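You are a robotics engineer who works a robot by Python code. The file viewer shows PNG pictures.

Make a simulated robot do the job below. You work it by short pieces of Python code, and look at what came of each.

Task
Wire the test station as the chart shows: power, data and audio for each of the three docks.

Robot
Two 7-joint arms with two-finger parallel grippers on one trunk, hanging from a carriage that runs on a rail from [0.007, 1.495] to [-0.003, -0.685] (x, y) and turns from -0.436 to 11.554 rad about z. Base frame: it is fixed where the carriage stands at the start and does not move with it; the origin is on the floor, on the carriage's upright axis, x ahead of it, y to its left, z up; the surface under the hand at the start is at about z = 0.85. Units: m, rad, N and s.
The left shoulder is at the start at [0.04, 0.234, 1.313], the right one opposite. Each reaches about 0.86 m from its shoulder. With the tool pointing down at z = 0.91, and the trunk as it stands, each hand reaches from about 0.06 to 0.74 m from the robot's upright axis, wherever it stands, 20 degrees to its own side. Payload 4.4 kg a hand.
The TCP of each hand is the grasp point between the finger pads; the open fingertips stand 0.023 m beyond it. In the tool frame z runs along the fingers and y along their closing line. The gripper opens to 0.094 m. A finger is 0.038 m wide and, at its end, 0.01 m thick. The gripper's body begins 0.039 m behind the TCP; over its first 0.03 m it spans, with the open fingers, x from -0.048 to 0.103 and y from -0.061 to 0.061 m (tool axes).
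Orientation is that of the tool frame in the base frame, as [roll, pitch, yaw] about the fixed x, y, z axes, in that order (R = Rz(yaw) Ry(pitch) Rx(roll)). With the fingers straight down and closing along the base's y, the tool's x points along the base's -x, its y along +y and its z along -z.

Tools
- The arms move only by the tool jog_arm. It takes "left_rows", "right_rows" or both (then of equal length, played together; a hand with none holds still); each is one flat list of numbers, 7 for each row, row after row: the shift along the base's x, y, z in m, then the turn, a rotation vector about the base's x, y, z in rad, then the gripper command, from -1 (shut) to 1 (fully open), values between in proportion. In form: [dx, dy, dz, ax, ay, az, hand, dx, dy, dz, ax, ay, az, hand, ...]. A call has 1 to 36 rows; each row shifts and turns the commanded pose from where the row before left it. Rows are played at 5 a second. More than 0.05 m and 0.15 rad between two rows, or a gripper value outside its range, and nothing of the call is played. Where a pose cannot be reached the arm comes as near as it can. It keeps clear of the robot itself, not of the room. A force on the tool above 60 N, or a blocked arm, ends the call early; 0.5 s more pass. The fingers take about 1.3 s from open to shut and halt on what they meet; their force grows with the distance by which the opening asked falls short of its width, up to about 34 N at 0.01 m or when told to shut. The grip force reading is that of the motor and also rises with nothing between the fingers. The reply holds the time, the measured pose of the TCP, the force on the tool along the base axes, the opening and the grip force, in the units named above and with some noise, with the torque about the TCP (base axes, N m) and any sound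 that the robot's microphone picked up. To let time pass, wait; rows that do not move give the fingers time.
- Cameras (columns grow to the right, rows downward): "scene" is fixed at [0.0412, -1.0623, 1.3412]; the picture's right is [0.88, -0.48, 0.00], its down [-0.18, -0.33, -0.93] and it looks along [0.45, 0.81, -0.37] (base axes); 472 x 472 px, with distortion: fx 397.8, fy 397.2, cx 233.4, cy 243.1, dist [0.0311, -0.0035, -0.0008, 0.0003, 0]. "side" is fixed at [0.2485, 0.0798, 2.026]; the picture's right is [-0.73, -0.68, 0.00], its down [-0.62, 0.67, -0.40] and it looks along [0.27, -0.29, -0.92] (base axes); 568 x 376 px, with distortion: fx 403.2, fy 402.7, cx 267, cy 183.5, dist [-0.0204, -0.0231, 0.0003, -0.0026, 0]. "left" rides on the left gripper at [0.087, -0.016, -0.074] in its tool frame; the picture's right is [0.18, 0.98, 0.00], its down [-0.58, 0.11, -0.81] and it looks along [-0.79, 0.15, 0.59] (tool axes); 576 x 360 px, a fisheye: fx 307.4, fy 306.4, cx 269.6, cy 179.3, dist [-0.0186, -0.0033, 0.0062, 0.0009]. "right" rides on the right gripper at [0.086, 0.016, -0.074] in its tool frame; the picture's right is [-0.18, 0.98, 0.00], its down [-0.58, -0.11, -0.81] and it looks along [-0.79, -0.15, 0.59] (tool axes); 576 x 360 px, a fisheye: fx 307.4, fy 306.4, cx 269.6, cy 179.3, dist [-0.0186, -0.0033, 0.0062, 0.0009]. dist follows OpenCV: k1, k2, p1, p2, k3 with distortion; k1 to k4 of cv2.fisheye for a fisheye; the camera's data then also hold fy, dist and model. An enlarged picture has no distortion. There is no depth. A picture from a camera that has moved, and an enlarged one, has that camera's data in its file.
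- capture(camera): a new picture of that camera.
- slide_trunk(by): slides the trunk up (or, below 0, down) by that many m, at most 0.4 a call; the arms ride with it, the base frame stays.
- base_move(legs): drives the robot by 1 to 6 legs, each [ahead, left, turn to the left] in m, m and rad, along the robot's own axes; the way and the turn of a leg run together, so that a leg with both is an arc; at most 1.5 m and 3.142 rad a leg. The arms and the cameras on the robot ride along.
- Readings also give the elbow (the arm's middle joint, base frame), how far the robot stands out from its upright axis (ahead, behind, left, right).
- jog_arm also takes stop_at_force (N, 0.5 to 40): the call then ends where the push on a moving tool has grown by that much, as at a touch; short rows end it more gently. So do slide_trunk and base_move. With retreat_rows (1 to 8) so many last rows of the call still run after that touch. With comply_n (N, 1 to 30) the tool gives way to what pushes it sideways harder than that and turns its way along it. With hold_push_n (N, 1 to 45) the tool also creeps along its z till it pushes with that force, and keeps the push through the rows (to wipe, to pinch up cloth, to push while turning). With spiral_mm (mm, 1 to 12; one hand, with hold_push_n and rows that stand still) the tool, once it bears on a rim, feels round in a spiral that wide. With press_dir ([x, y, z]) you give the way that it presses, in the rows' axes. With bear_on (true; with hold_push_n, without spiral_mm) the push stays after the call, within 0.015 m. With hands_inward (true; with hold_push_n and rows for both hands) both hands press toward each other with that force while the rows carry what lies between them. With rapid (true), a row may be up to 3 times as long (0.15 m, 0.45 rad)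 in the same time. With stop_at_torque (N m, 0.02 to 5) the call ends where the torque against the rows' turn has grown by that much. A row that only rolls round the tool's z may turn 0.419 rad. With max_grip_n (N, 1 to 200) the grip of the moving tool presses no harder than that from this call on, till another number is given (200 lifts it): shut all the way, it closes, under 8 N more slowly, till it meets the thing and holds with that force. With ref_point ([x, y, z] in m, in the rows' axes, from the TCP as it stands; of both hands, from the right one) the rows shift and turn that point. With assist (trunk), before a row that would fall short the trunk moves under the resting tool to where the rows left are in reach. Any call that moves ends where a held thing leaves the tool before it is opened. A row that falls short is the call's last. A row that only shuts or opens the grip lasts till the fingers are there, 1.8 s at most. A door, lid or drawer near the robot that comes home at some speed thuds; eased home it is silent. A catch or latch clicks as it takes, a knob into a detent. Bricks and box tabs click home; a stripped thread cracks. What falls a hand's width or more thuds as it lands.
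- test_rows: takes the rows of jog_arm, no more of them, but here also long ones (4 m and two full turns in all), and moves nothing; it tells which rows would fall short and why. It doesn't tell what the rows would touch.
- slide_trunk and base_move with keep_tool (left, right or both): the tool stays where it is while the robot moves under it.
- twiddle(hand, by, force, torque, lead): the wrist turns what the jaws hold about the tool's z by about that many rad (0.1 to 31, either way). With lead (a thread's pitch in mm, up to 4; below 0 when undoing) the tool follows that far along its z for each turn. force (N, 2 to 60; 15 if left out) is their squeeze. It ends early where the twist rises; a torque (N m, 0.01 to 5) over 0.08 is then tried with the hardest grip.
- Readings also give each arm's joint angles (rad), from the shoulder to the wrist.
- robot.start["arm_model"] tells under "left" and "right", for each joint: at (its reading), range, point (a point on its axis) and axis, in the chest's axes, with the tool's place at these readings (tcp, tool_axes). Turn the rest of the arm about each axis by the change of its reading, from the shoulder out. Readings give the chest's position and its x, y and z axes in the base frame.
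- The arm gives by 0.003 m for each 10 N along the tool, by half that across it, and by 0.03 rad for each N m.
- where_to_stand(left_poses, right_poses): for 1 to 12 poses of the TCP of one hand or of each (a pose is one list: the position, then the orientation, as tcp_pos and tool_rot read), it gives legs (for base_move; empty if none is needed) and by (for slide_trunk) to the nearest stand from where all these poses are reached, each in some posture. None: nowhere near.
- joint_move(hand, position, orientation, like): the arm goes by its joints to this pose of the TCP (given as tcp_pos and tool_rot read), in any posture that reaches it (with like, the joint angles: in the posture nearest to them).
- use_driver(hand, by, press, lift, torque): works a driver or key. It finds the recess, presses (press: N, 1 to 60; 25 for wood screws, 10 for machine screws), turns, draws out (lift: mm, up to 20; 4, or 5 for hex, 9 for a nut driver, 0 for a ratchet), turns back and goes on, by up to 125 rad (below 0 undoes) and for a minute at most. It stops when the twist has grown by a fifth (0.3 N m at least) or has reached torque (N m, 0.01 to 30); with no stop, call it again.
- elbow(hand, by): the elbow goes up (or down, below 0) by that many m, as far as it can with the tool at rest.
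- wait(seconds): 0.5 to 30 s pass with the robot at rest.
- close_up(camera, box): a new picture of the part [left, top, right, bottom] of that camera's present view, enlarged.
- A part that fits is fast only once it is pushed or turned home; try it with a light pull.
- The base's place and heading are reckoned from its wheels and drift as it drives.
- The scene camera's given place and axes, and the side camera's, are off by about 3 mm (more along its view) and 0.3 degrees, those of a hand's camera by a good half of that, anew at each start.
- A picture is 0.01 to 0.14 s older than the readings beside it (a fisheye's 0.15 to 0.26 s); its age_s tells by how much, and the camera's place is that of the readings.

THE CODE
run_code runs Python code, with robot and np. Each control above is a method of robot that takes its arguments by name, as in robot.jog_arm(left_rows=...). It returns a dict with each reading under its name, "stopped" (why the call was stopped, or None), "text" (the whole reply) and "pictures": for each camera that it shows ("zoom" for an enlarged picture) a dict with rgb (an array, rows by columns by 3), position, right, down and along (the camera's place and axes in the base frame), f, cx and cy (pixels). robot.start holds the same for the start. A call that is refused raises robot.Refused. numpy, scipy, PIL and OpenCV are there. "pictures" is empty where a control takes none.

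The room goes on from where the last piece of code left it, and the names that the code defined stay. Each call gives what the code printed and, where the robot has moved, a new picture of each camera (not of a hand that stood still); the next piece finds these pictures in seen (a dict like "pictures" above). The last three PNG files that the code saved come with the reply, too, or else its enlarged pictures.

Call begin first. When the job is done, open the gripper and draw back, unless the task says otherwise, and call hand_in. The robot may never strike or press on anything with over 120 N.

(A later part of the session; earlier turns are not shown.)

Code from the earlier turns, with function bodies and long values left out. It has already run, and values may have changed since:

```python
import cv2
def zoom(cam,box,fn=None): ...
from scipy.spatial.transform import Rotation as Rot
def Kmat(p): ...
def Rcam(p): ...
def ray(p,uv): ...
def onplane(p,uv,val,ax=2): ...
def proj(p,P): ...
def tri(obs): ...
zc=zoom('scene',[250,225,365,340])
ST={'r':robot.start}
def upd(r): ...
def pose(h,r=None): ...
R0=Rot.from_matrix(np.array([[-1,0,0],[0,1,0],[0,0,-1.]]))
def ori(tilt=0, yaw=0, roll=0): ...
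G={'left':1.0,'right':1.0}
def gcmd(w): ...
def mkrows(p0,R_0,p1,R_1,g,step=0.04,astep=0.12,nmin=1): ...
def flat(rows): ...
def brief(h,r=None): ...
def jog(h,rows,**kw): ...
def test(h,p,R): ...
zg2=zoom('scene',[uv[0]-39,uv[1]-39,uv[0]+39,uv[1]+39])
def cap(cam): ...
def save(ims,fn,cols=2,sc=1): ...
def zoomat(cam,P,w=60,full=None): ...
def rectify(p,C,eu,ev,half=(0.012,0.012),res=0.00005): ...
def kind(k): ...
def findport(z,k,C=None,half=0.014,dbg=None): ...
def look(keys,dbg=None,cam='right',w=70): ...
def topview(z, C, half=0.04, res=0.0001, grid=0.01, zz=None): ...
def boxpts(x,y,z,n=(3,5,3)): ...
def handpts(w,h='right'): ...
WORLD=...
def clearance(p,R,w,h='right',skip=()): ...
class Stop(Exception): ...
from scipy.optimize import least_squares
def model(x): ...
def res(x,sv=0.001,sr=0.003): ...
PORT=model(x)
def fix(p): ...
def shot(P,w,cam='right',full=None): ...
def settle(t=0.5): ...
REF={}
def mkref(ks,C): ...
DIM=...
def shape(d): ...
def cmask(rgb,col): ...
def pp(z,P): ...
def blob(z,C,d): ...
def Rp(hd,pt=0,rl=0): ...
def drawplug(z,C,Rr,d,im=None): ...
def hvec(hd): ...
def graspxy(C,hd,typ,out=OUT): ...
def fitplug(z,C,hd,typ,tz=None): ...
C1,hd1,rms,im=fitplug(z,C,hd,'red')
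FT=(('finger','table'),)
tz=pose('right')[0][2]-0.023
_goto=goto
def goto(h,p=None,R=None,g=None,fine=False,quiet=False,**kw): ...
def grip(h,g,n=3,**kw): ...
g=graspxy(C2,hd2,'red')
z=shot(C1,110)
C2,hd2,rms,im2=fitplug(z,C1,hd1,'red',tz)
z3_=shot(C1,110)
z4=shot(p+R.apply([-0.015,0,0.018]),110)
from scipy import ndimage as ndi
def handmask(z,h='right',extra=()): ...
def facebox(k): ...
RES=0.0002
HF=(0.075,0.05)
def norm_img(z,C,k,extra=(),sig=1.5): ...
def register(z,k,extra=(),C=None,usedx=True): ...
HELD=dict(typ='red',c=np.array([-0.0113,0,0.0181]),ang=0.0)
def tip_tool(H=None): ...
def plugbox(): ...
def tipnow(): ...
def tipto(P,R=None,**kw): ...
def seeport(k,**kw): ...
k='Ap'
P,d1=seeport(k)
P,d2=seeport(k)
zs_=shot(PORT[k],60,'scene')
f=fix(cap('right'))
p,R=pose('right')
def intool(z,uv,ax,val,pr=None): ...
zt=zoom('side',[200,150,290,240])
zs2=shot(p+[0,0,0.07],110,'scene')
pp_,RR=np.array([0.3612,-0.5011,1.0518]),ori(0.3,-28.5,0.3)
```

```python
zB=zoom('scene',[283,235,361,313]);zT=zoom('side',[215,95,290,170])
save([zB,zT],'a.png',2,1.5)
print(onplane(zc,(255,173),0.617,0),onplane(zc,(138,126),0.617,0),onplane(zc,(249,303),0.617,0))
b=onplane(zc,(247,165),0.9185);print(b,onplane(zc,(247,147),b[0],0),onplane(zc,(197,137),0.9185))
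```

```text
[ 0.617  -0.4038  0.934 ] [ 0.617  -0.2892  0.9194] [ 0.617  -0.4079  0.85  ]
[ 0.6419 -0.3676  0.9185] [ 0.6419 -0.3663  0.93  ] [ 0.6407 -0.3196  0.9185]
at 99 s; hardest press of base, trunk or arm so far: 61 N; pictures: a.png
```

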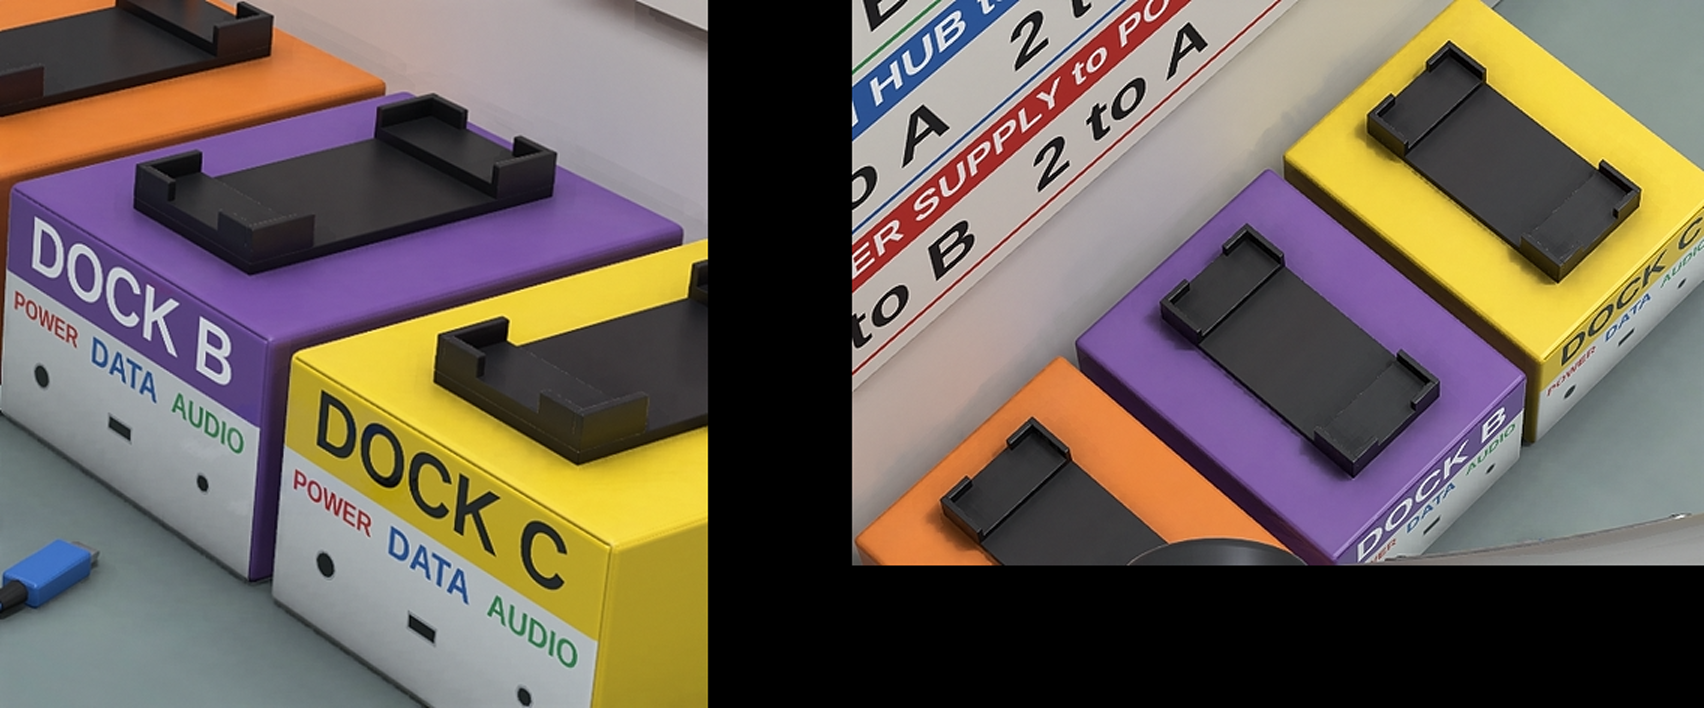

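```python
def handpts(w,h='right'):
    s=1 if h=='right' else -1
    return {'finger':np.r_[boxpts((-.019,.019),(w/2,w/2+.011),(-.03,.023),(3,2,6)),boxpts((-.019,.019),(-w/2-.011,-w/2),(-.03,.023),(3,2,6))],
     'body':boxpts((-.027,.027),(-max(.047,w/2+.015),max(.047,w/2+.015)),(-.105,-.039),(3,7,8)),
     'box':boxpts((-.048,-.027),(-.03,.03),(-.095,-.047),(2,5,6)),
     'flange':np.array([[.037*np.cos(a),.037*np.sin(a),z] for a in np.linspace(0,6.28,16) for z in(-.10,-.118,-.135)]),
     'wrist':np.array([[r*np.cos(a),r*np.sin(a),z] for a in np.linspace(0,6.28,16) for r,z in((.045,-.125),(.058,-.145),(.06,-.162),(.05,-.20))]),
     'cam':boxpts((.078,.115),(s*.016-.016,s*.016+.016),(-.10,-.06),(2,2,2))}
WORLD['cradle']=([0.640,-0.51,0],[0.78,-0.20,0.933]);WORLD['stack']=([0.620,-0.139,0],[0.78,0.079,1.031])
def rel(h,d,n=1,dr=(0,0,0),**kw):
    d=np.array(d,float)/n;dr=np.array(dr,float)/n
    return jog(h,[list(d)+list(dr)+[G[h]]]*n,**kw)
def sound(r):
    for l in r['text'].split('\n'):
        if any(s in l.lower() for s in('sound','click','heard','thud','spiral','sank','slid')): print('   >>',l)
def status(k,P=None):
    r=settle(0.6);P=PORT[k] if P is None else P
    print('  tip-port mm',((tipnow()-P)*1000).round(1),'F',r['right_contact_force'],'T',r['right_wrist_torque'],'w',r['right_width'])
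    return (tipnow()-P)[0]
def align(k,gap=0.004,n=4,tol=0.00035):
    for i in range(n):
        P,dbg=seeport(k,usedx=False); e=P+[-gap,0,0]-tipnow()
        if np.abs(e[1:]).max()<tol and abs(e[0])<0.002: break
        if i<n-1: rel('right',e);settle(0.8)
    return P,dbg
p,R=pose('right');print(clearance(p+[0.016,0,0],R,0.0092))
P,d2=align('Ap')
r=rel('right',[0.012,0,0],12,stop_at_force=6);print(r['stopped'],r['right_contact_force']);sound(r)
status('Ap',P)
zs_=shot(PORT['Ap'],60,'scene');save([zs_],'a.png',1,1.5)
```

```text
(0.0022, 'box', 'cradle')
  port Ap shift [-0.05  1.13 -1.31] port-tip mm [ 6.86  1.49 -0.14] {'n': 3742, 'med': 0.014, 'roll': -0.01, 'gain': 0.83}
  port Ap shift [0.16 0.13 0.47] port-tip mm [ 3.67 -0.38  1.04] {'n': 4978, 'med': 0.011, 'roll': 0.01, 'gain': 0.88}
  port Ap shift [0.19 1.48 0.97] port-tip mm [4.6  1.87 2.44] {'n': 4027, 'med': 0.02, 'roll': 0.0, 'gain': 0.87}
  port Ap shift [ 0.03  0.9  -0.53] port-tip mm [ 4.04 -1.91 -2.16] {'n': 4747, 'med': 0.014, 'roll': 0.02, 'gain': 0.82}
stopped in row 5 (right hand): the force on the tool changed by as much as was asked; the commanded pose now lies on the row's line, as far along as the tool got [0.2, 0.0, 0.1]
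  tip-port mm [-1.1  0.9  3. ] F [0.1, -0.4, 0.8] T [0.01, -0.02, 0.02] w 0.0092
at 105 s; hardest press of base, trunk or arm so far: 61 N; pictures: scene, right, side, a.png
```

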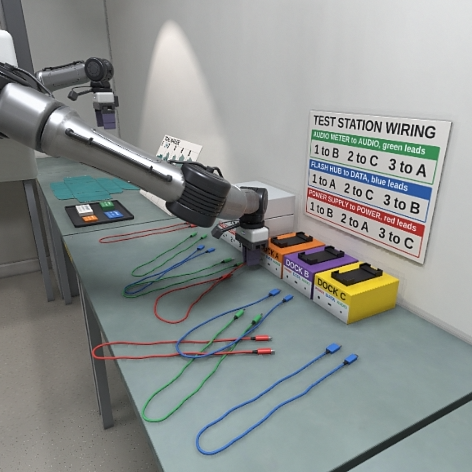

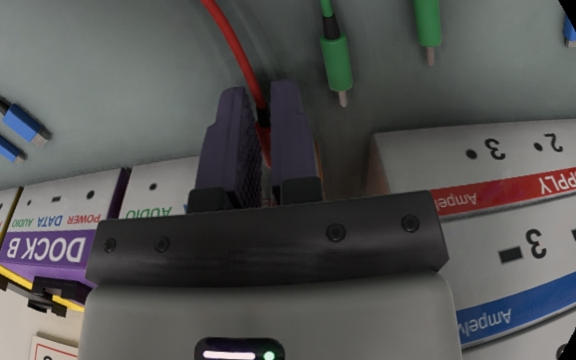

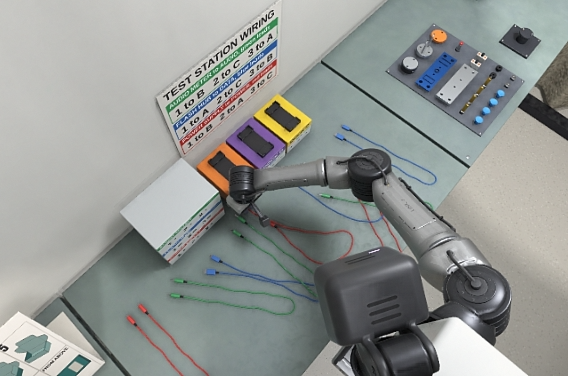

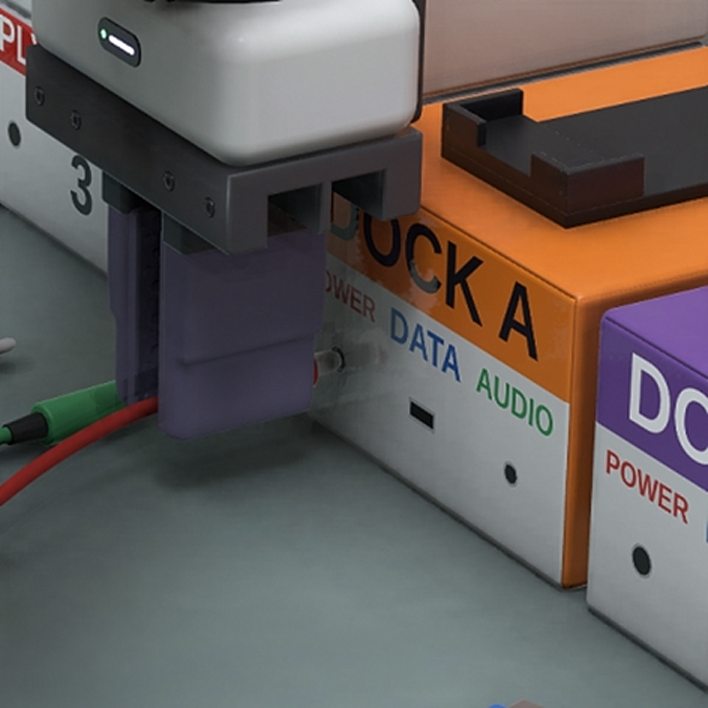

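```python
def logp(tag,cam=True):
    r=ST['r'];s='%s t=%.1f tip %s base %s'%(tag,r['time_s'],((tipnow()-PORT['Ap'])*1000).round(1),r['robot x, y, heading'])
    if cam:
        z=shot(PORT['Ap']+[0,0,-0.002],300);P,info,dbg=register(z,'Ap',plugbox(),usedx=False)
        s+=' true tip %s'%((tipnow()-P)*1000).round(1)[1:]
    print(s)
rel('right',[-0.007,0,0],3);logp('back',False)
for i in range(4): settle(0.7);logp('w')
for d in ([0,0,-0.001],[0,0,-0.001],[0,0,-0.001],[0,0,0.001],[0,0,0.001],[0,0.001,0],[0,0.001,0],[0,-0.001,0],[0,-0.001,0]):
    rel('right',d,1);logp('  mv %s'%d,False)
    settle(0.7);logp('w');settle(1.0);logp('w')
```

```text
back t=105.5 tip [-8.9  0.3  1.3] base [-0.0015, 0.0008, 0.007]
w t=106.3 tip [-9.2  0.5  1.2] base [-0.0015, 0.0008, 0.007] true tip [0.2 1.6]
w t=107.0 tip [-9.1  0.6  1.3] base [-0.0015, 0.0008, 0.007] true tip [0.3 1.7]
w t=107.7 tip [-9.1  0.5  1.3] base [-0.0015, 0.0008, 0.007] true tip [0.2 1.7]
w t=108.4 tip [-9.1  0.5  1.3] base [-0.0015, 0.0008, 0.007] true tip [0.2 1.7]
  mv [0, 0, -0.001] t=108.9 tip [-8.5 -0.2  1. ] base [-0.0015, 0.0008, 0.007]
w t=109.7 tip [-7.7  0.8 -0. ] base [-0.0015, 0.0008, 0.007] true tip [-0.8 -0.9]
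w t=110.7 tip [-7.7  0.7 -0.1] base [-0.0015, 0.0008, 0.007] true tip [-0.9 -1.1]
  mv [0, 0, -0.001] t=111.0 tip [-7.7  0.7 -0.1] base [-0.0015, 0.0008, 0.007]
w t=111.7 tip [-7.7  0.7 -0.1] base [-0.0015, 0.0008, 0.007] true tip [-1.  -1.1]
w t=112.7 tip [-7.7  0.7 -0.1] base [-0.0015, 0.0008, 0.007] true tip [-0.8 -0.9]
  mv [0, 0, -0.001] t=113.2 tip [-7.3  0.3 -0.9] base [-0.0015, 0.0008, 0.007]
w t=113.9 tip [-7.3  0.4 -0.9] base [-0.0015, 0.0008, 0.007] true tip [ 0.2 -0.2]
w t=114.9 tip [-7.3  0.4 -0.9] base [-0.0015, 0.0008, 0.007] true tip [ 0.2 -0.2]
  mv [0, 0, 0.001] t=115.6 tip [-7.1  2.5  0.3] base [-0.0015, 0.0008, 0.007]
w t=116.3 tip [-7.   2.2  0.5] base [-0.0015, 0.0008, 0.007] true tip [2.6 0.2]
w t=117.3 tip [-7.   2.2  0.5] base [-0.0015, 0.0008, 0.007] true tip [2.6 0.1]
  mv [0, 0, 0.001] t=117.5 tip [-7.   2.2  0.5] base [-0.0015, 0.0008, 0.007]
w t=118.2 tip [-7.   2.2  0.5] base [-0.0015, 0.0008, 0.007] true tip [2.6 0.1]
w t=119.2 tip [-7.   2.2  0.5] base [-0.0015, 0.0008, 0.007] true tip [2.6 0.1]
  mv [0, 0.001, 0] t=119.7 tip [-9.2  2.2  2. ] base [-0.0015, 0.0008, 0.007]
w t=120.5 tip [-6.8  2.6  1.2] base [-0.0015, 0.0008, 0.007] true tip [1.7 0.2]
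w t=121.5 tip [-6.8  2.5  1.2] base [-0.0015, 0.0008, 0.007] true tip [1.5 0.4]
  mv [0, 0.001, 0] t=121.8 tip [-6.8  2.5  1.2] base [-0.0015, 0.0008, 0.007]
w t=122.5 tip [-6.8  2.6  1.2] base [-0.0015, 0.0008, 0.007] true tip [1.6 0.4]
w t=123.5 tip [-6.8  2.6  1.2] base [-0.0015, 0.0008, 0.007] true tip [1.6 0.3]
  mv [0, -0.001, 0] t=124.2 tip [-8.   2.7  0.8] base [-0.0015, 0.0008, 0.007]
w t=124.9 tip [-8.2  2.6  0.6] base [-0.0015, 0.0008, 0.007] true tip [2.3 2.3]
w t=125.9 tip [-8.2  2.5  0.6] base [-0.0015, 0.0008, 0.007] true tip [2.1 2.2]
  mv [0, -0.001, 0] t=126.1 tip [-8.2  2.5  0.6] base [-0.0015, 0.0008, 0.007]
w t=126.8 tip [-8.2  2.6  0.6] base [-0.0015, 0.0008, 0.007] true tip [2.3 2.1]
w t=127.8 tip [-8.2  2.5  0.6] base [-0.0015, 0.0008, 0.007] true tip [2.1 2.1]
at 128 s; hardest press of base, trunk or arm so far: 61 N; pictures: scene, right, side, 394_zoom.png, 398_zoom.png, 401_zoom.png
```

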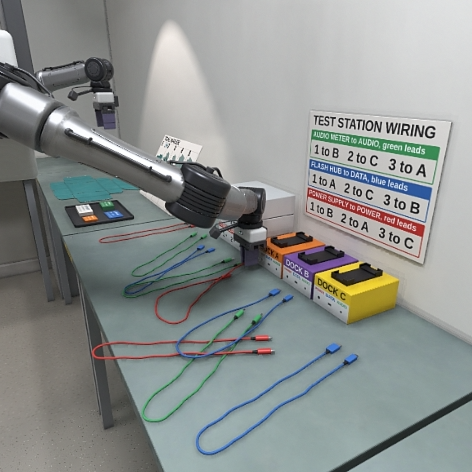

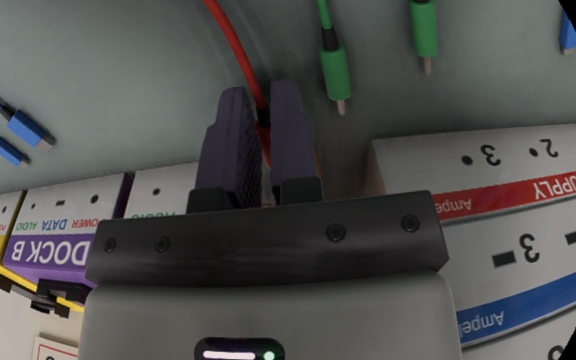

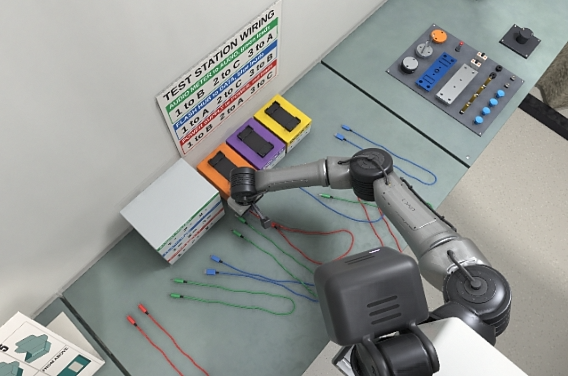

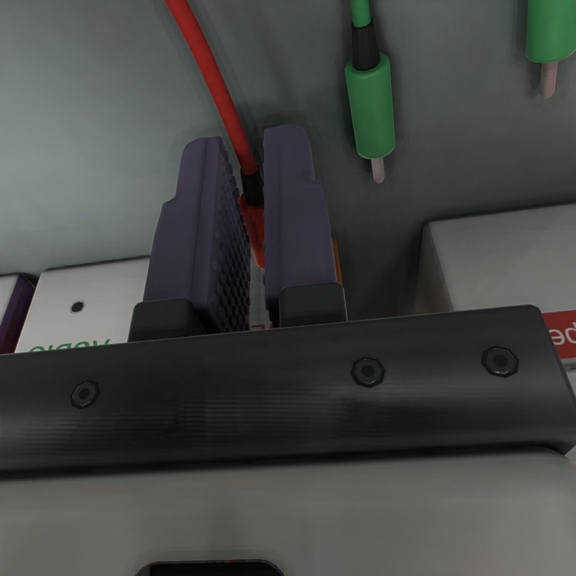

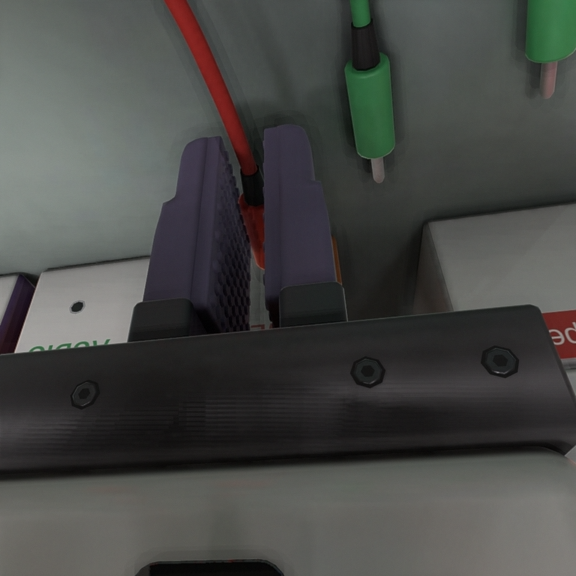

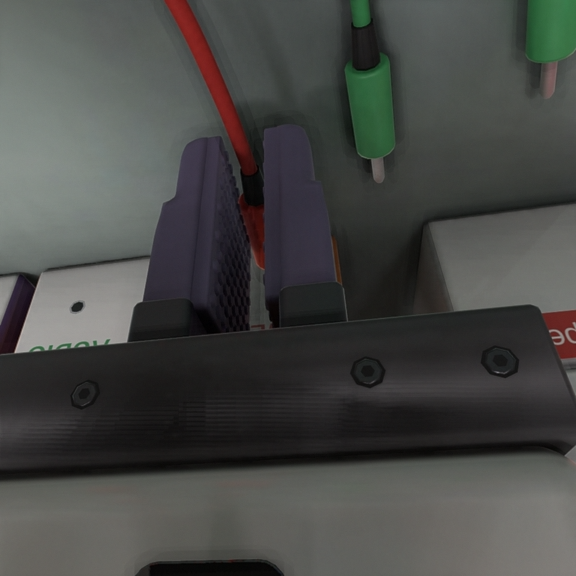

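```python
def align(k,gap=0.004,n=4,tol=0.001):
    for i in range(n):
        P,dbg=seeport(k,usedx=False); e=P+[-gap,0,0]-tipnow()
        if np.abs(e[1:]).max()<tol and abs(e[0])<0.002: break
        if i<n-1:
            e[1:]*=0.8
            rel('right',e,2);settle(0.8)
    return P,dbg
def spiral(F=15,mm=4,n=3):
    r=upd(robot.jog_arm(right_rows=flat([[0]*6+[G['right']]]*n),hold_push_n=F,spiral_mm=mm,press_dir=[1,0,0]))
    return r
P,d2=align('Ap')
r=spiral(15,4);print(r['text'])
status('Ap',P)
zs_=shot(PORT['Ap'],60,'scene');save([zs_],'a.png',1,1.5)
```

```text
port Ap shift [-0.07  0.49 -1.55] port-tip mm [ 8.17 -2.05 -2.11] {'n': 4089, 'med': 0.012, 'roll': -0.0, 'gain': 0.88}
  port Ap shift [ 0.06  1.05 -0.31] port-tip mm [4.21 0.   0.02] {'n': 4559, 'med': 0.015, 'roll': 0.02, 'gain': 0.82}
time_s: 137.5
left_tcp_pos: [0.3566, 0.4226, 1.2193]
left_tool_rot: [-3.141, -0.003, -3.139]
left_contact_force: [0.2, 0.1, -0.3]
left_mean force: [-0.03, 0.01, -0.08]
left_wrist_torque: [-0.01, -0.03, 0.02]
left_width: 0.0941
left_gripper_force: 0.0
left_joint angles: [1.546, 1.501, -1.323, 2.197, 1.702, -1.752, 0.709]
left_elbow: [0.0949, 0.6061, 1.3186]
right_tcp_pos: [0.5918, -0.191, 0.8901]
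right_tool_rot: [3.128, 0.005, 3.134]
right_contact_force: [-6.9, 1.7, 1.0]
right_mean force: [-7.91, 0.41, -0.32]
right_wrist_torque: [0.02, -0.18, -0.03]
right_width: 0.0092
right_gripper_force: 34.5
right_joint angles: [1.056, 0.496, -1.431, 1.218, -1.955, 1.302, -2.391]
right_elbow: [0.344, -0.3837, 1.1467]
right joints allow a turn about the tool's z of: [5.76, -0.524]
the right tool went since the first touch: [0.0052, 0.0002, 0.0]
trunk travel left (down, up): [-0.449, 0.321]
robot x, y, heading: [-0.0015, 0.0008, 0.007]
stands out: [0.645, 0.094, 0.677, 0.461]
chest position: [-0.0001, 0.0016, 1.3121]
chest axes: [[1.0, 0.0028, -0.001], [-0.0028, 1.0, 0.0001], [0.001, -0.0001, 1.0]]
heard: snap
hardest press of base, trunk or arm so far: 61 N
stops so far: 2
stopped in row 3 (right hand): it sank and bears again, or is held from two sides; the commanded pose is now the measured one
  tip-port mm [6.8 0.9 1. ] F [-7.0, 0.4, 1.3] T [0.03, -0.25, -0.01] w 0.0092
at 138 s; hardest press of base, trunk or arm so far: 61 N; pictures: scene, right, side, a.png
```

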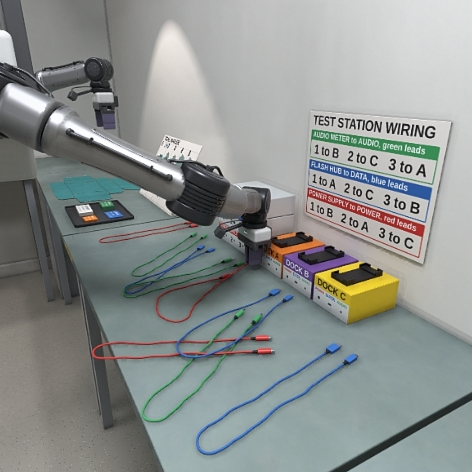

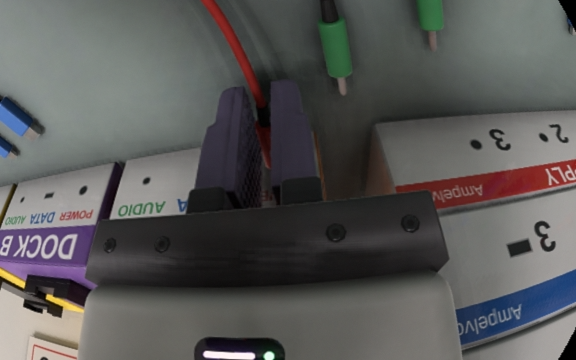

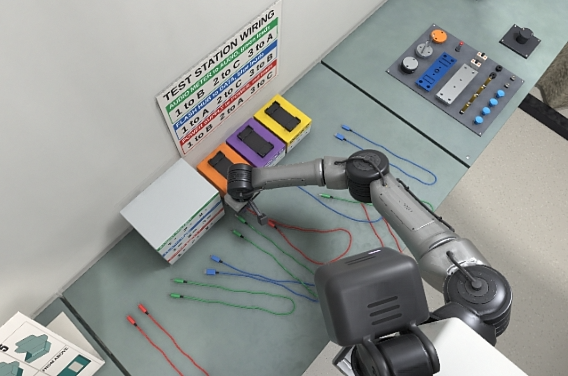

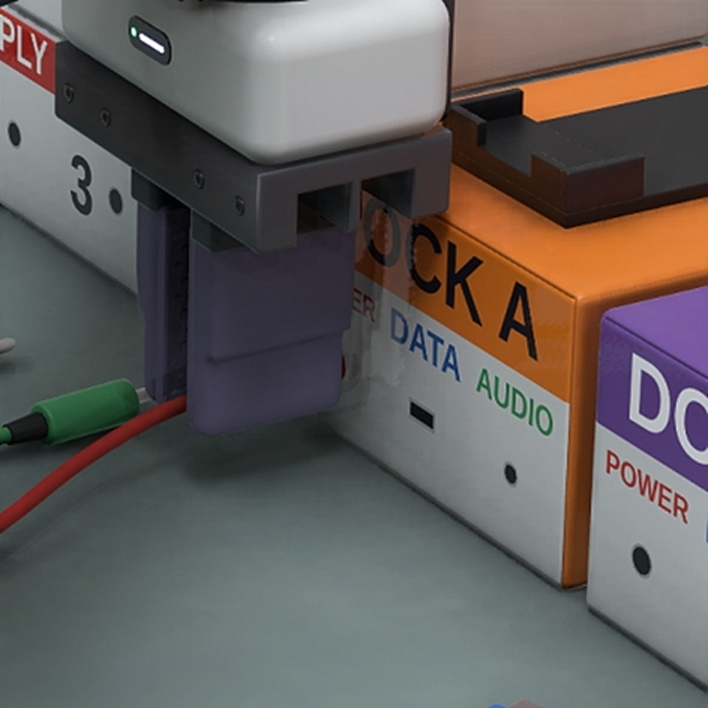

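```python
def sound(r):
    for l in r['text'].split('\n'):
        if l.startswith('heard') or 'first touch' in l: print('   >>',l)
for i in range(8):
    r=rel('right',[-0.0005,0,0],1);sound(r);r=settle(0.8);sound(r)
    print(((tipnow()-P)*1000).round(1),r['right_mean force'])
    if r['right_mean force'][0]>2.0: break
```

```text
[6.8 0.9 1. ] [-3.78, 1.73, -0.2]
[6.8 1.  1. ] [-0.9, 1.27, -4.64]
[6.8 1.  1. ] [-1.07, 0.95, -5.56]
[6.8 1.  1. ] [-1.43, 1.07, -5.21]
[6.8 1.  1. ] [-1.0, 0.87, -5.14]
[6.8 0.9 1. ] [1.52, -0.06, -5.98]
[6.8 0.9 1.1] [3.67, -0.63, -7.04]
at 146 s; hardest press of base, trunk or arm so far: 61 N; pictures: scene, side
```

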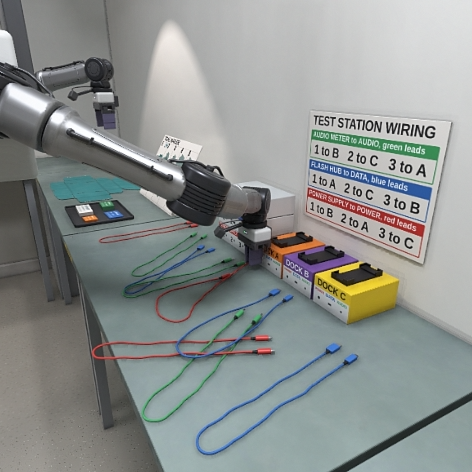

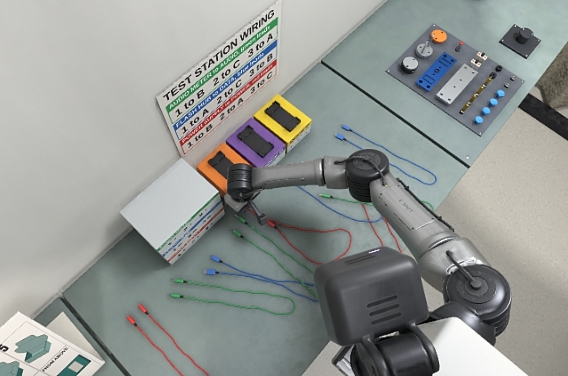

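```python
def release(w=0.022,up=0.035,back=0.012):
    r=grip('right',gcmd(w),4);sound(r);settle()
    p,R=pose('right')
    r=goto('right',p+R.apply([0.002,0,-up]),step=0.01,skip=FT,margin=0.0,quiet=True);sound(r)
    p,R=pose('right')
    r=goto('right',p+[-back,0,0],quiet=True,margin=0.0)
rel('right',[0.0012,0,-0.001],1);r=settle();print(r['right_mean force'])
release()
goto('right',[0.555,-0.215,0.925],ori(5,15),g=gcmd(0.07))
z=shot(PORT['Ap']+[-0.012,0,0],80)
zs_=shot(PORT['Ap'],60,'scene');save([z,zs_],'a.png',2)
```

```text
[-0.38, -0.67, -0.44]
right t=153.3 [ 0.5549 -0.2143  0.9248] tilt/roll/yaw [ 5.1  0.1 14.9] F [0.0, 0.2, 0.6] w 0.0697 g 0.1
at 153 s; hardest press of base, trunk or arm so far: 61 N; pictures: scene, right, side, a.png
```

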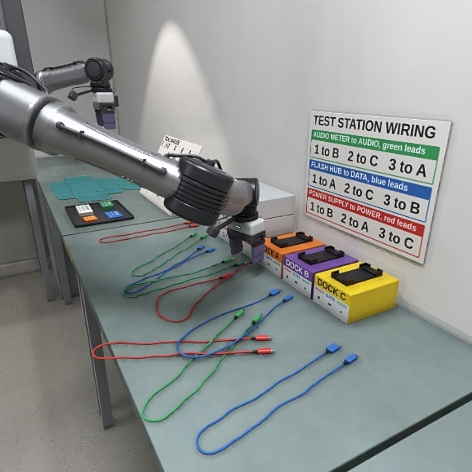

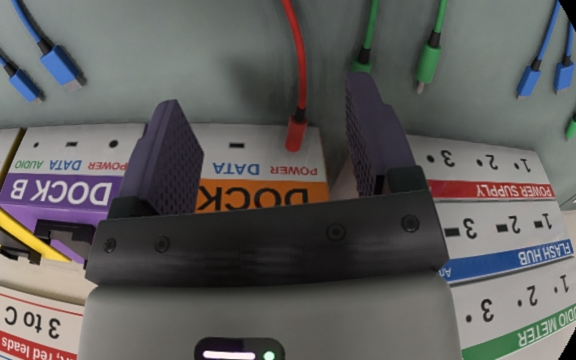

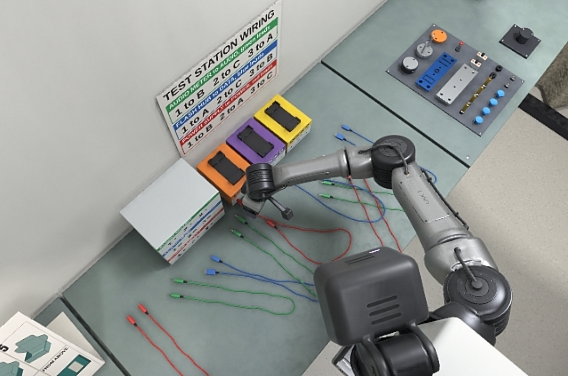

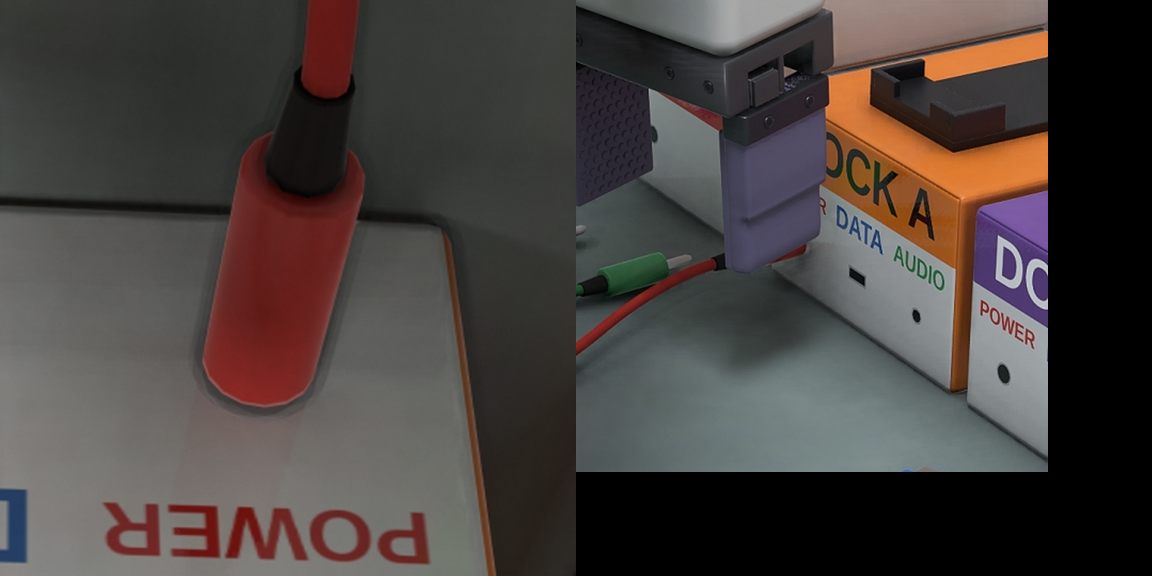

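```python
def hover(typ,C,hd,w=0.032,z=0.90,zs=0.935):
    p,R=pose('right');g=graspxy(np.array([C[0],C[1],0.856]),hd,typ)
    if np.linalg.norm(p[:2]-g[:2])>0.02:
        zz=max(zs,min(p[2],0.96))
        if p[2]<zz-0.004: goto('right',[p[0],p[1],zz],quiet=True,skip=FT)
        goto('right',[g[0],g[1],zz],ori(0,hd),g=gcmd(w),quiet=True)
    goto('right',[g[0],g[1],z],ori(0,hd),g=gcmd(w),quiet=True);settle()
    zz=shot([C[0],C[1],0.855],130);C1,hd1,rms,im=fitplug(zz,C,hd,typ);print('plug',C1,round(hd1,1),'rms',round(rms,2))
    return C1,hd1,im
def descend(typ,C,hd,w=0.028,out=0.006):
    for i in range(3):
        g=graspxy(C,hd,typ,out)
        goto('right',[g[0],g[1],0.878],ori(0,hd),g=gcmd(w),quiet=True,skip=FT,step=0.012)
        z=shot(C,110);C,hd,rms,im=fitplug(z,C,hd,typ);p,R=pose('right');c=R.inv().apply(C-p)
        o=-c[0]+DIM[typ]['L']/2-0.019
        print('  low: tool',(c*1000).round(1),'out %.1f'%(o*1000),'hd %.1f'%hd,'rms %.2f'%rms)
        if abs(o-out)<0.0018 and abs(c[1])<0.0025: break
    r=upd(robot.jog_arm(right_rows=flat([[0]*6+[G['right']]]*8),hold_push_n=3));settle();brief('right')
    p,R=pose('right');tz=p[2]-0.023
    z=shot(C,110);C,hd,rms,im=fitplug(z,C,hd,typ,tz);c=R.inv().apply(C-p)
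    print('  down: tool',(c*1000).round(1),'out %.1f'%((-c[0]+DIM[typ]['L']/2-0.019)*1000),'hd %.1f'%hd,'rms %.2f'%rms, 'Fz',ST['r']['right_mean force'])
    HELD.update(typ=typ,c=np.array([c[0],0,c[2]]),ang=0.0)
    return C,hd,im
def held_view():
    p,R=pose('right');z=shot(p+R.apply(HELD['c']),110)
    a=HELD['ang'];Rr=R*R0.inv()*Rot.from_euler('y',a,degrees=True)
    return drawplug(z,p+R.apply(HELD['c']),Rr,DIM[HELD['typ']])
def close_lift(up=0.035):
    grip('right',-1,6);p,R=pose('right')
    goto('right',p+[0,0,up],skip=FT,step=0.01)
    return held_view()
C,hd,im=hover('C',[0.570,-0.392],28)
save([im],'a.png')
```

```text
plug [ 0.5718 -0.3836  0.8538] 17.6 rms 0.16
at 158 s; hardest press of base, trunk or arm so far: 61 N; pictures: scene, right, side, a.png
```

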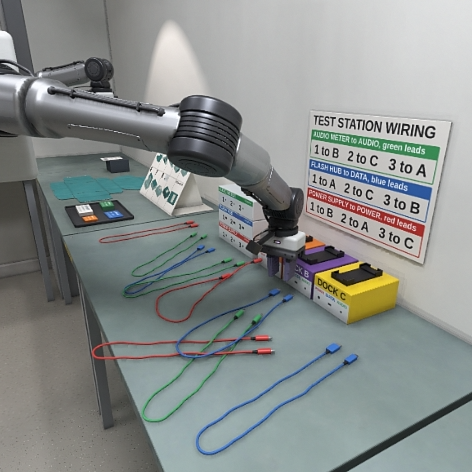

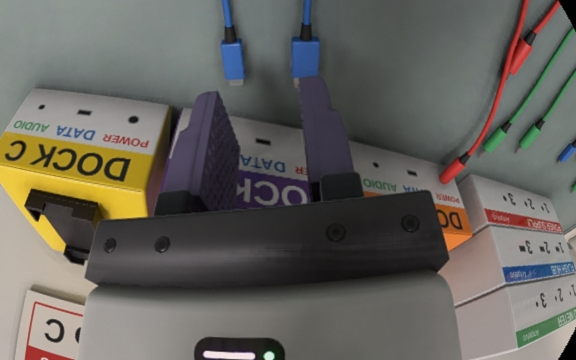

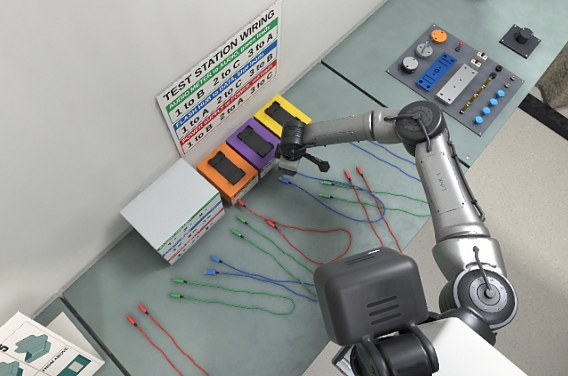

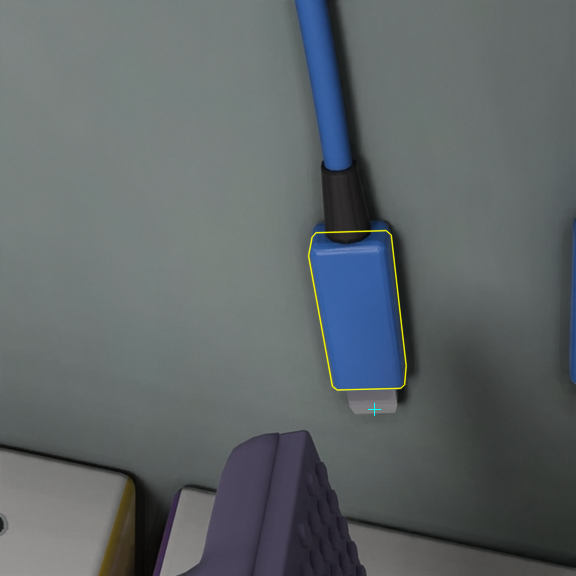

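```python
DIM['C'].update(L=0.0245,W=0.0118,H=0.007);DIM['A'].update(L=0.0245,W=0.0155,H=0.008);DIM['red']['pin']=0.0085
for k in PORT:
    if k[0] in 'ABC': PORT[k][0]-=0.0
C,hd,im=descend('C',C,hd)
im2=close_lift()
p,R=pose('right');zs_=shot(p+R.apply([-0.015,0,0.012]),50,'scene')
save([im,im2,zs_],'a.png',3)
```

```text
Traceback (most recent call last):
  File "code28", line 5, in <module>
    C,hd,im=descend('C',C,hd)
            ~~~~~~~^^^^^^^^^^
  File "code27", line 14, in descend
    goto('right',[g[0],g[1],0.878],ori(0,hd),g=gcmd(w),quiet=True,skip=FT,step=0.012)
    ~~~~^^^^^^^^^^^^^^^^^^^^^^^^^^^^^^^^^^^^^^^^^^^^^^^^^^^^^^^^^^^^^^^^^^^^^^^^^^^^^
  File "code18", line 4, in goto
    r=_goto(h,p,R,g,quiet=True,**kw)
  File "code12", line 33, in goto
    if c[0]<min(margin,c0-0.0005): raise Stop('clearance %s at t=%.2f'%(c,t))
                                   ^^^^^^^^^^^^^^^^^^^^^^^^^^^^^^^^^^^^^^^^^^
Stop: clearance (0.0047, 'box', 'docks') at t=1.00
at 158 s; hardest press of base, trunk or arm so far: 61 N; pictures: none, as the robot has not moved
```

```python
def descend(typ,C,hd,w=0.028,out=0.006,margin=0.005):
    for i in range(3):
        g=graspxy(C,hd,typ,out)
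        goto('right',[g[0],g[1],0.878],ori(0,hd),g=gcmd(w),quiet=True,skip=FT,step=0.012,margin=margin)
        z=shot(C,110);C,hd,rms,im=fitplug(z,C,hd,typ);p,R=pose('right');c=R.inv().apply(C-p)
        o=-c[0]+DIM[typ]['L']/2-0.019
        print('  low: tool',(c*1000).round(1),'out %.1f'%(o*1000),'hd %.1f'%hd,'rms %.2f'%rms)
        if abs(o-out)<0.0018 and abs(c[1])<0.0025: break
    r=upd(robot.jog_arm(right_rows=flat([[0]*6+[G['right']]]*8),hold_push_n=3));settle();brief('right')
    p,R=pose('right');tz=p[2]-0.023
    z=shot(C,110);C,hd,rms,im=fitplug(z,C,hd,typ,tz);c=R.inv().apply(C-p)
    print('  down: tool',(c*1000).round(1),'out %.1f'%((-c[0]+DIM[typ]['L']/2-0.019)*1000),'hd %.1f'%hd,'rms %.2f'%rms, 'Fz',ST['r']['right_mean force'])
    HELD.update(typ=typ,c=np.array([c[0],0,c[2]]),ang=0.0)
    return C,hd,im
def close_lift(up=0.035):
    grip('right',-1,6);p,R=pose('right')
    goto('right',p+[-0.004,0,up],skip=FT,step=0.01,margin=0.001)
    return held_view()
C,hd,im=descend('C',C,hd,out=0.008,margin=0.003)
im2=close_lift()
p,R=pose('right');zs_=shot(p+R.apply([-0.015,0,0.012]),50,'scene')
save([im,im2,zs_],'a.png',3)
```

```text
low: tool [-13.9  -0.3  22.3] out 7.1 hd 17.2 rms 0.29
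right t=162.6 [ 0.5559 -0.388   0.8714] tilt/roll/yaw [-0.   0.  17.4] F [-2.4, -0.1, 3.0] w 0.0281 g 0.1 
  down: tool [-17.2  -0.9  19.5] out 10.5 hd 17.9 rms 0.16 Fz [-1.25, 0.29, 2.78]
right t=166.3 [ 0.5513 -0.3904  0.9062] tilt/roll/yaw [-0.   0.  17.4] F [0.8, 0.0, -0.1] w 0.0112 g 34.0
at 166 s; hardest press of base, trunk or arm so far: 61 N; pictures: scene, right, side, a.png
```

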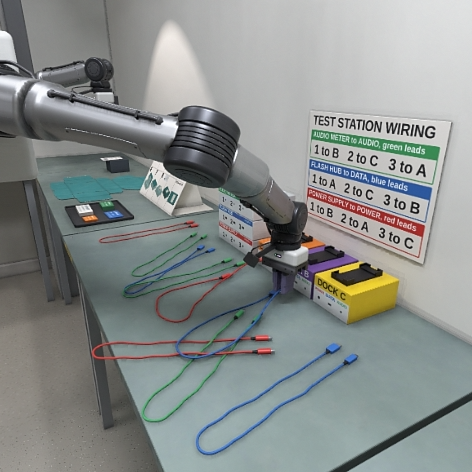

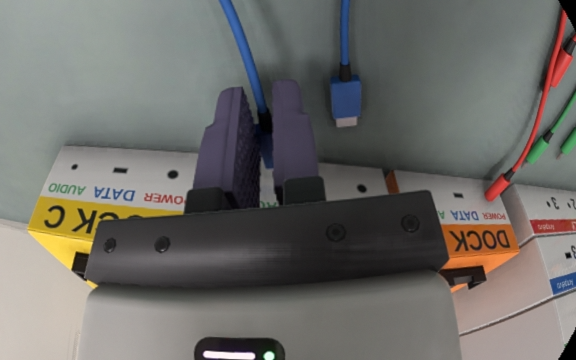

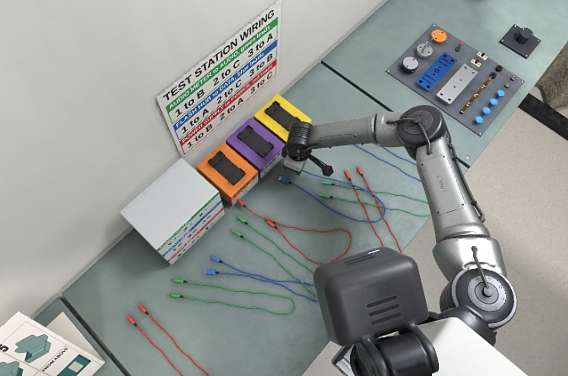

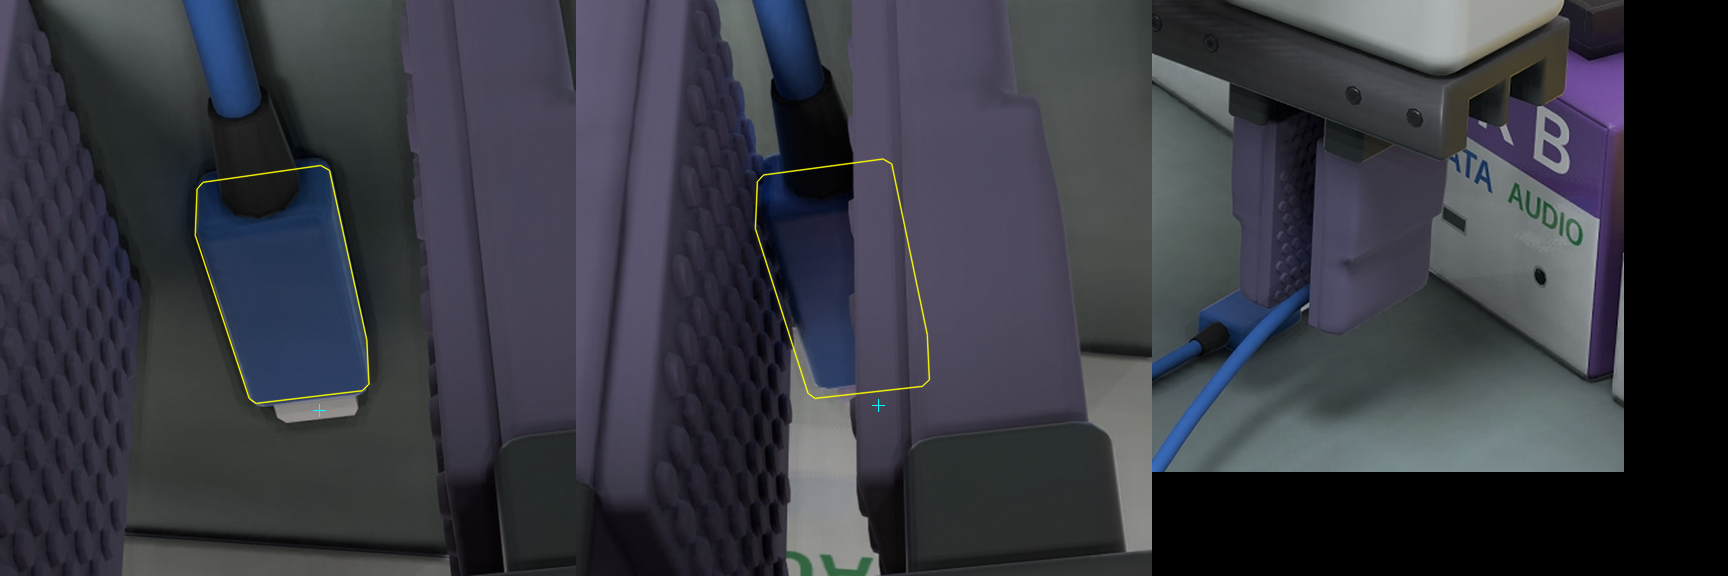

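```python
def held_fit(apply=True):
    p,R=pose('right');d=DIM[HELD['typ']];z=shot(p+R.apply(HELD['c']),110)
    a=HELD['ang'];Rr=R*R0.inv()*Rot.from_euler('y',a,degrees=True)
    m=cmask(z['rgb'],d['col']);m=cv2.morphologyEx(m,cv2.MORPH_OPEN,np.ones((5,5),np.uint8))
    def hull(dz):
        mm=np.zeros(m.shape,np.uint8);cv2.fillConvexPoly(mm,cv2.convexHull(np.round(pp(z,p+R.apply(HELD['c']+[0,0,dz])+Rr.apply(shape(d)))).astype(np.int32)),1);return mm
    m&=cv2.dilate(hull(0),np.ones((61,21),np.uint8))
    rows=np.nonzero(m.any(1))[0]
    if len(rows)==0: print('  held plug not seen');return z['rgb']
    j=rows.max();cols=np.nonzero(m[j-3])[0];i=int(cols.max()-3);j=np.nonzero(m[:,i])[0].max()
    ds=np.arange(-0.005,0.005,0.0001);es=[]
    for dz in ds:
        c=np.nonzero(hull(dz)[:,i])[0];es.append(abs(c.max()-1-j) if len(c) else 999)
    dz=ds[np.argmin(es)];print('  held dz %.1f mm'%(dz*1000))
    if apply: HELD['c']=HELD['c']+[0,0,dz]
    im=drawplug(z,p+R.apply(HELD['c']),Rr,d);cv2.circle(im,(i,int(j)),4,(255,0,255),1)
    return im
def approach(k,via=0.035,dz=0.008):
    tipto(PORT[k]+[-via,0,dz],quiet=True,skip=FT,margin=0.002)
    tipto(PORT[k]+[-0.008,0,0],quiet=True,skip=FT,margin=0.002,step=0.01)
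    return align(k)
def push(k,P,F=15,mm=4):
    r=spiral(F,mm);sound(r);print('  ',r['stopped'])
    return status(k,P),('snap' in r['text'])
im=held_fit()
P,dbg=approach('Bd')
zs_=shot(PORT['Bd'],50,'scene');save([im,dbg,zs_],'a.png',3)
```

```text
held dz 1.1 mm
  port Bd shift [-0.05 -0.38  0.58] port-tip mm [ 8.3  -0.31 -0.28] {'n': 7919, 'med': 0.016, 'roll': 0.01, 'gain': 0.84}
  port Bd shift [-0.   -0.24  0.01] port-tip mm [ 2.47 -1.05 -1.42] {'n': 8297, 'med': 0.018, 'roll': -0.0, 'gain': 0.84}
  port Bd shift [ 0.03 -0.28 -0.74] port-tip mm [ 3.79  0.61 -1.07] {'n': 7834, 'med': 0.013, 'roll': 0.02, 'gain': 0.84}
  port Bd shift [-0.02  0.02 -1.35] port-tip mm [ 4.05 -0.29  0.02] {'n': 6745, 'med': 0.011, 'roll': 0.02, 'gain': 0.84}
at 174 s; hardest press of base, trunk or arm so far: 61 N; pictures: scene, right, side
```

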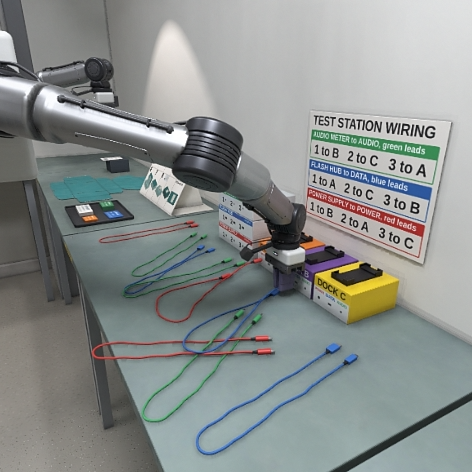

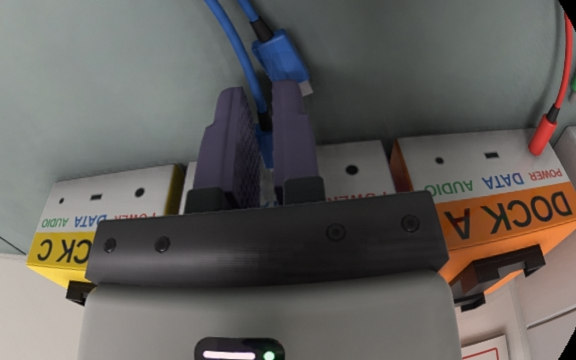

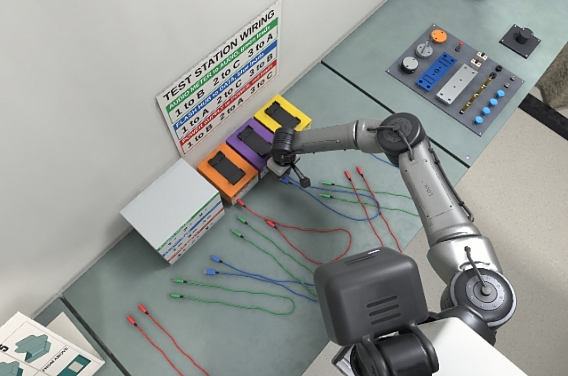

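```python
d,snap=push('Bd',P)
zs_=shot(PORT['Bd'],50,'scene');save([held_view(),zs_],'a.png',2)
```

```text
>> the right tool went since the first touch: [0.005, 0.0004, 0.0008]
   >> heard: snap
   stopped in row 3 (right hand): it sank and bears again, or is held from two sides; the commanded pose is now the measured one
  tip-port mm [ 5.4  1.1 -1.4] F [-4.7, -0.3, 0.8] T [-0.01, -0.11, -0.03] w 0.0112
at 179 s; hardest press of base, trunk or arm so far: 61 N; pictures: scene, right, side, a.png
```

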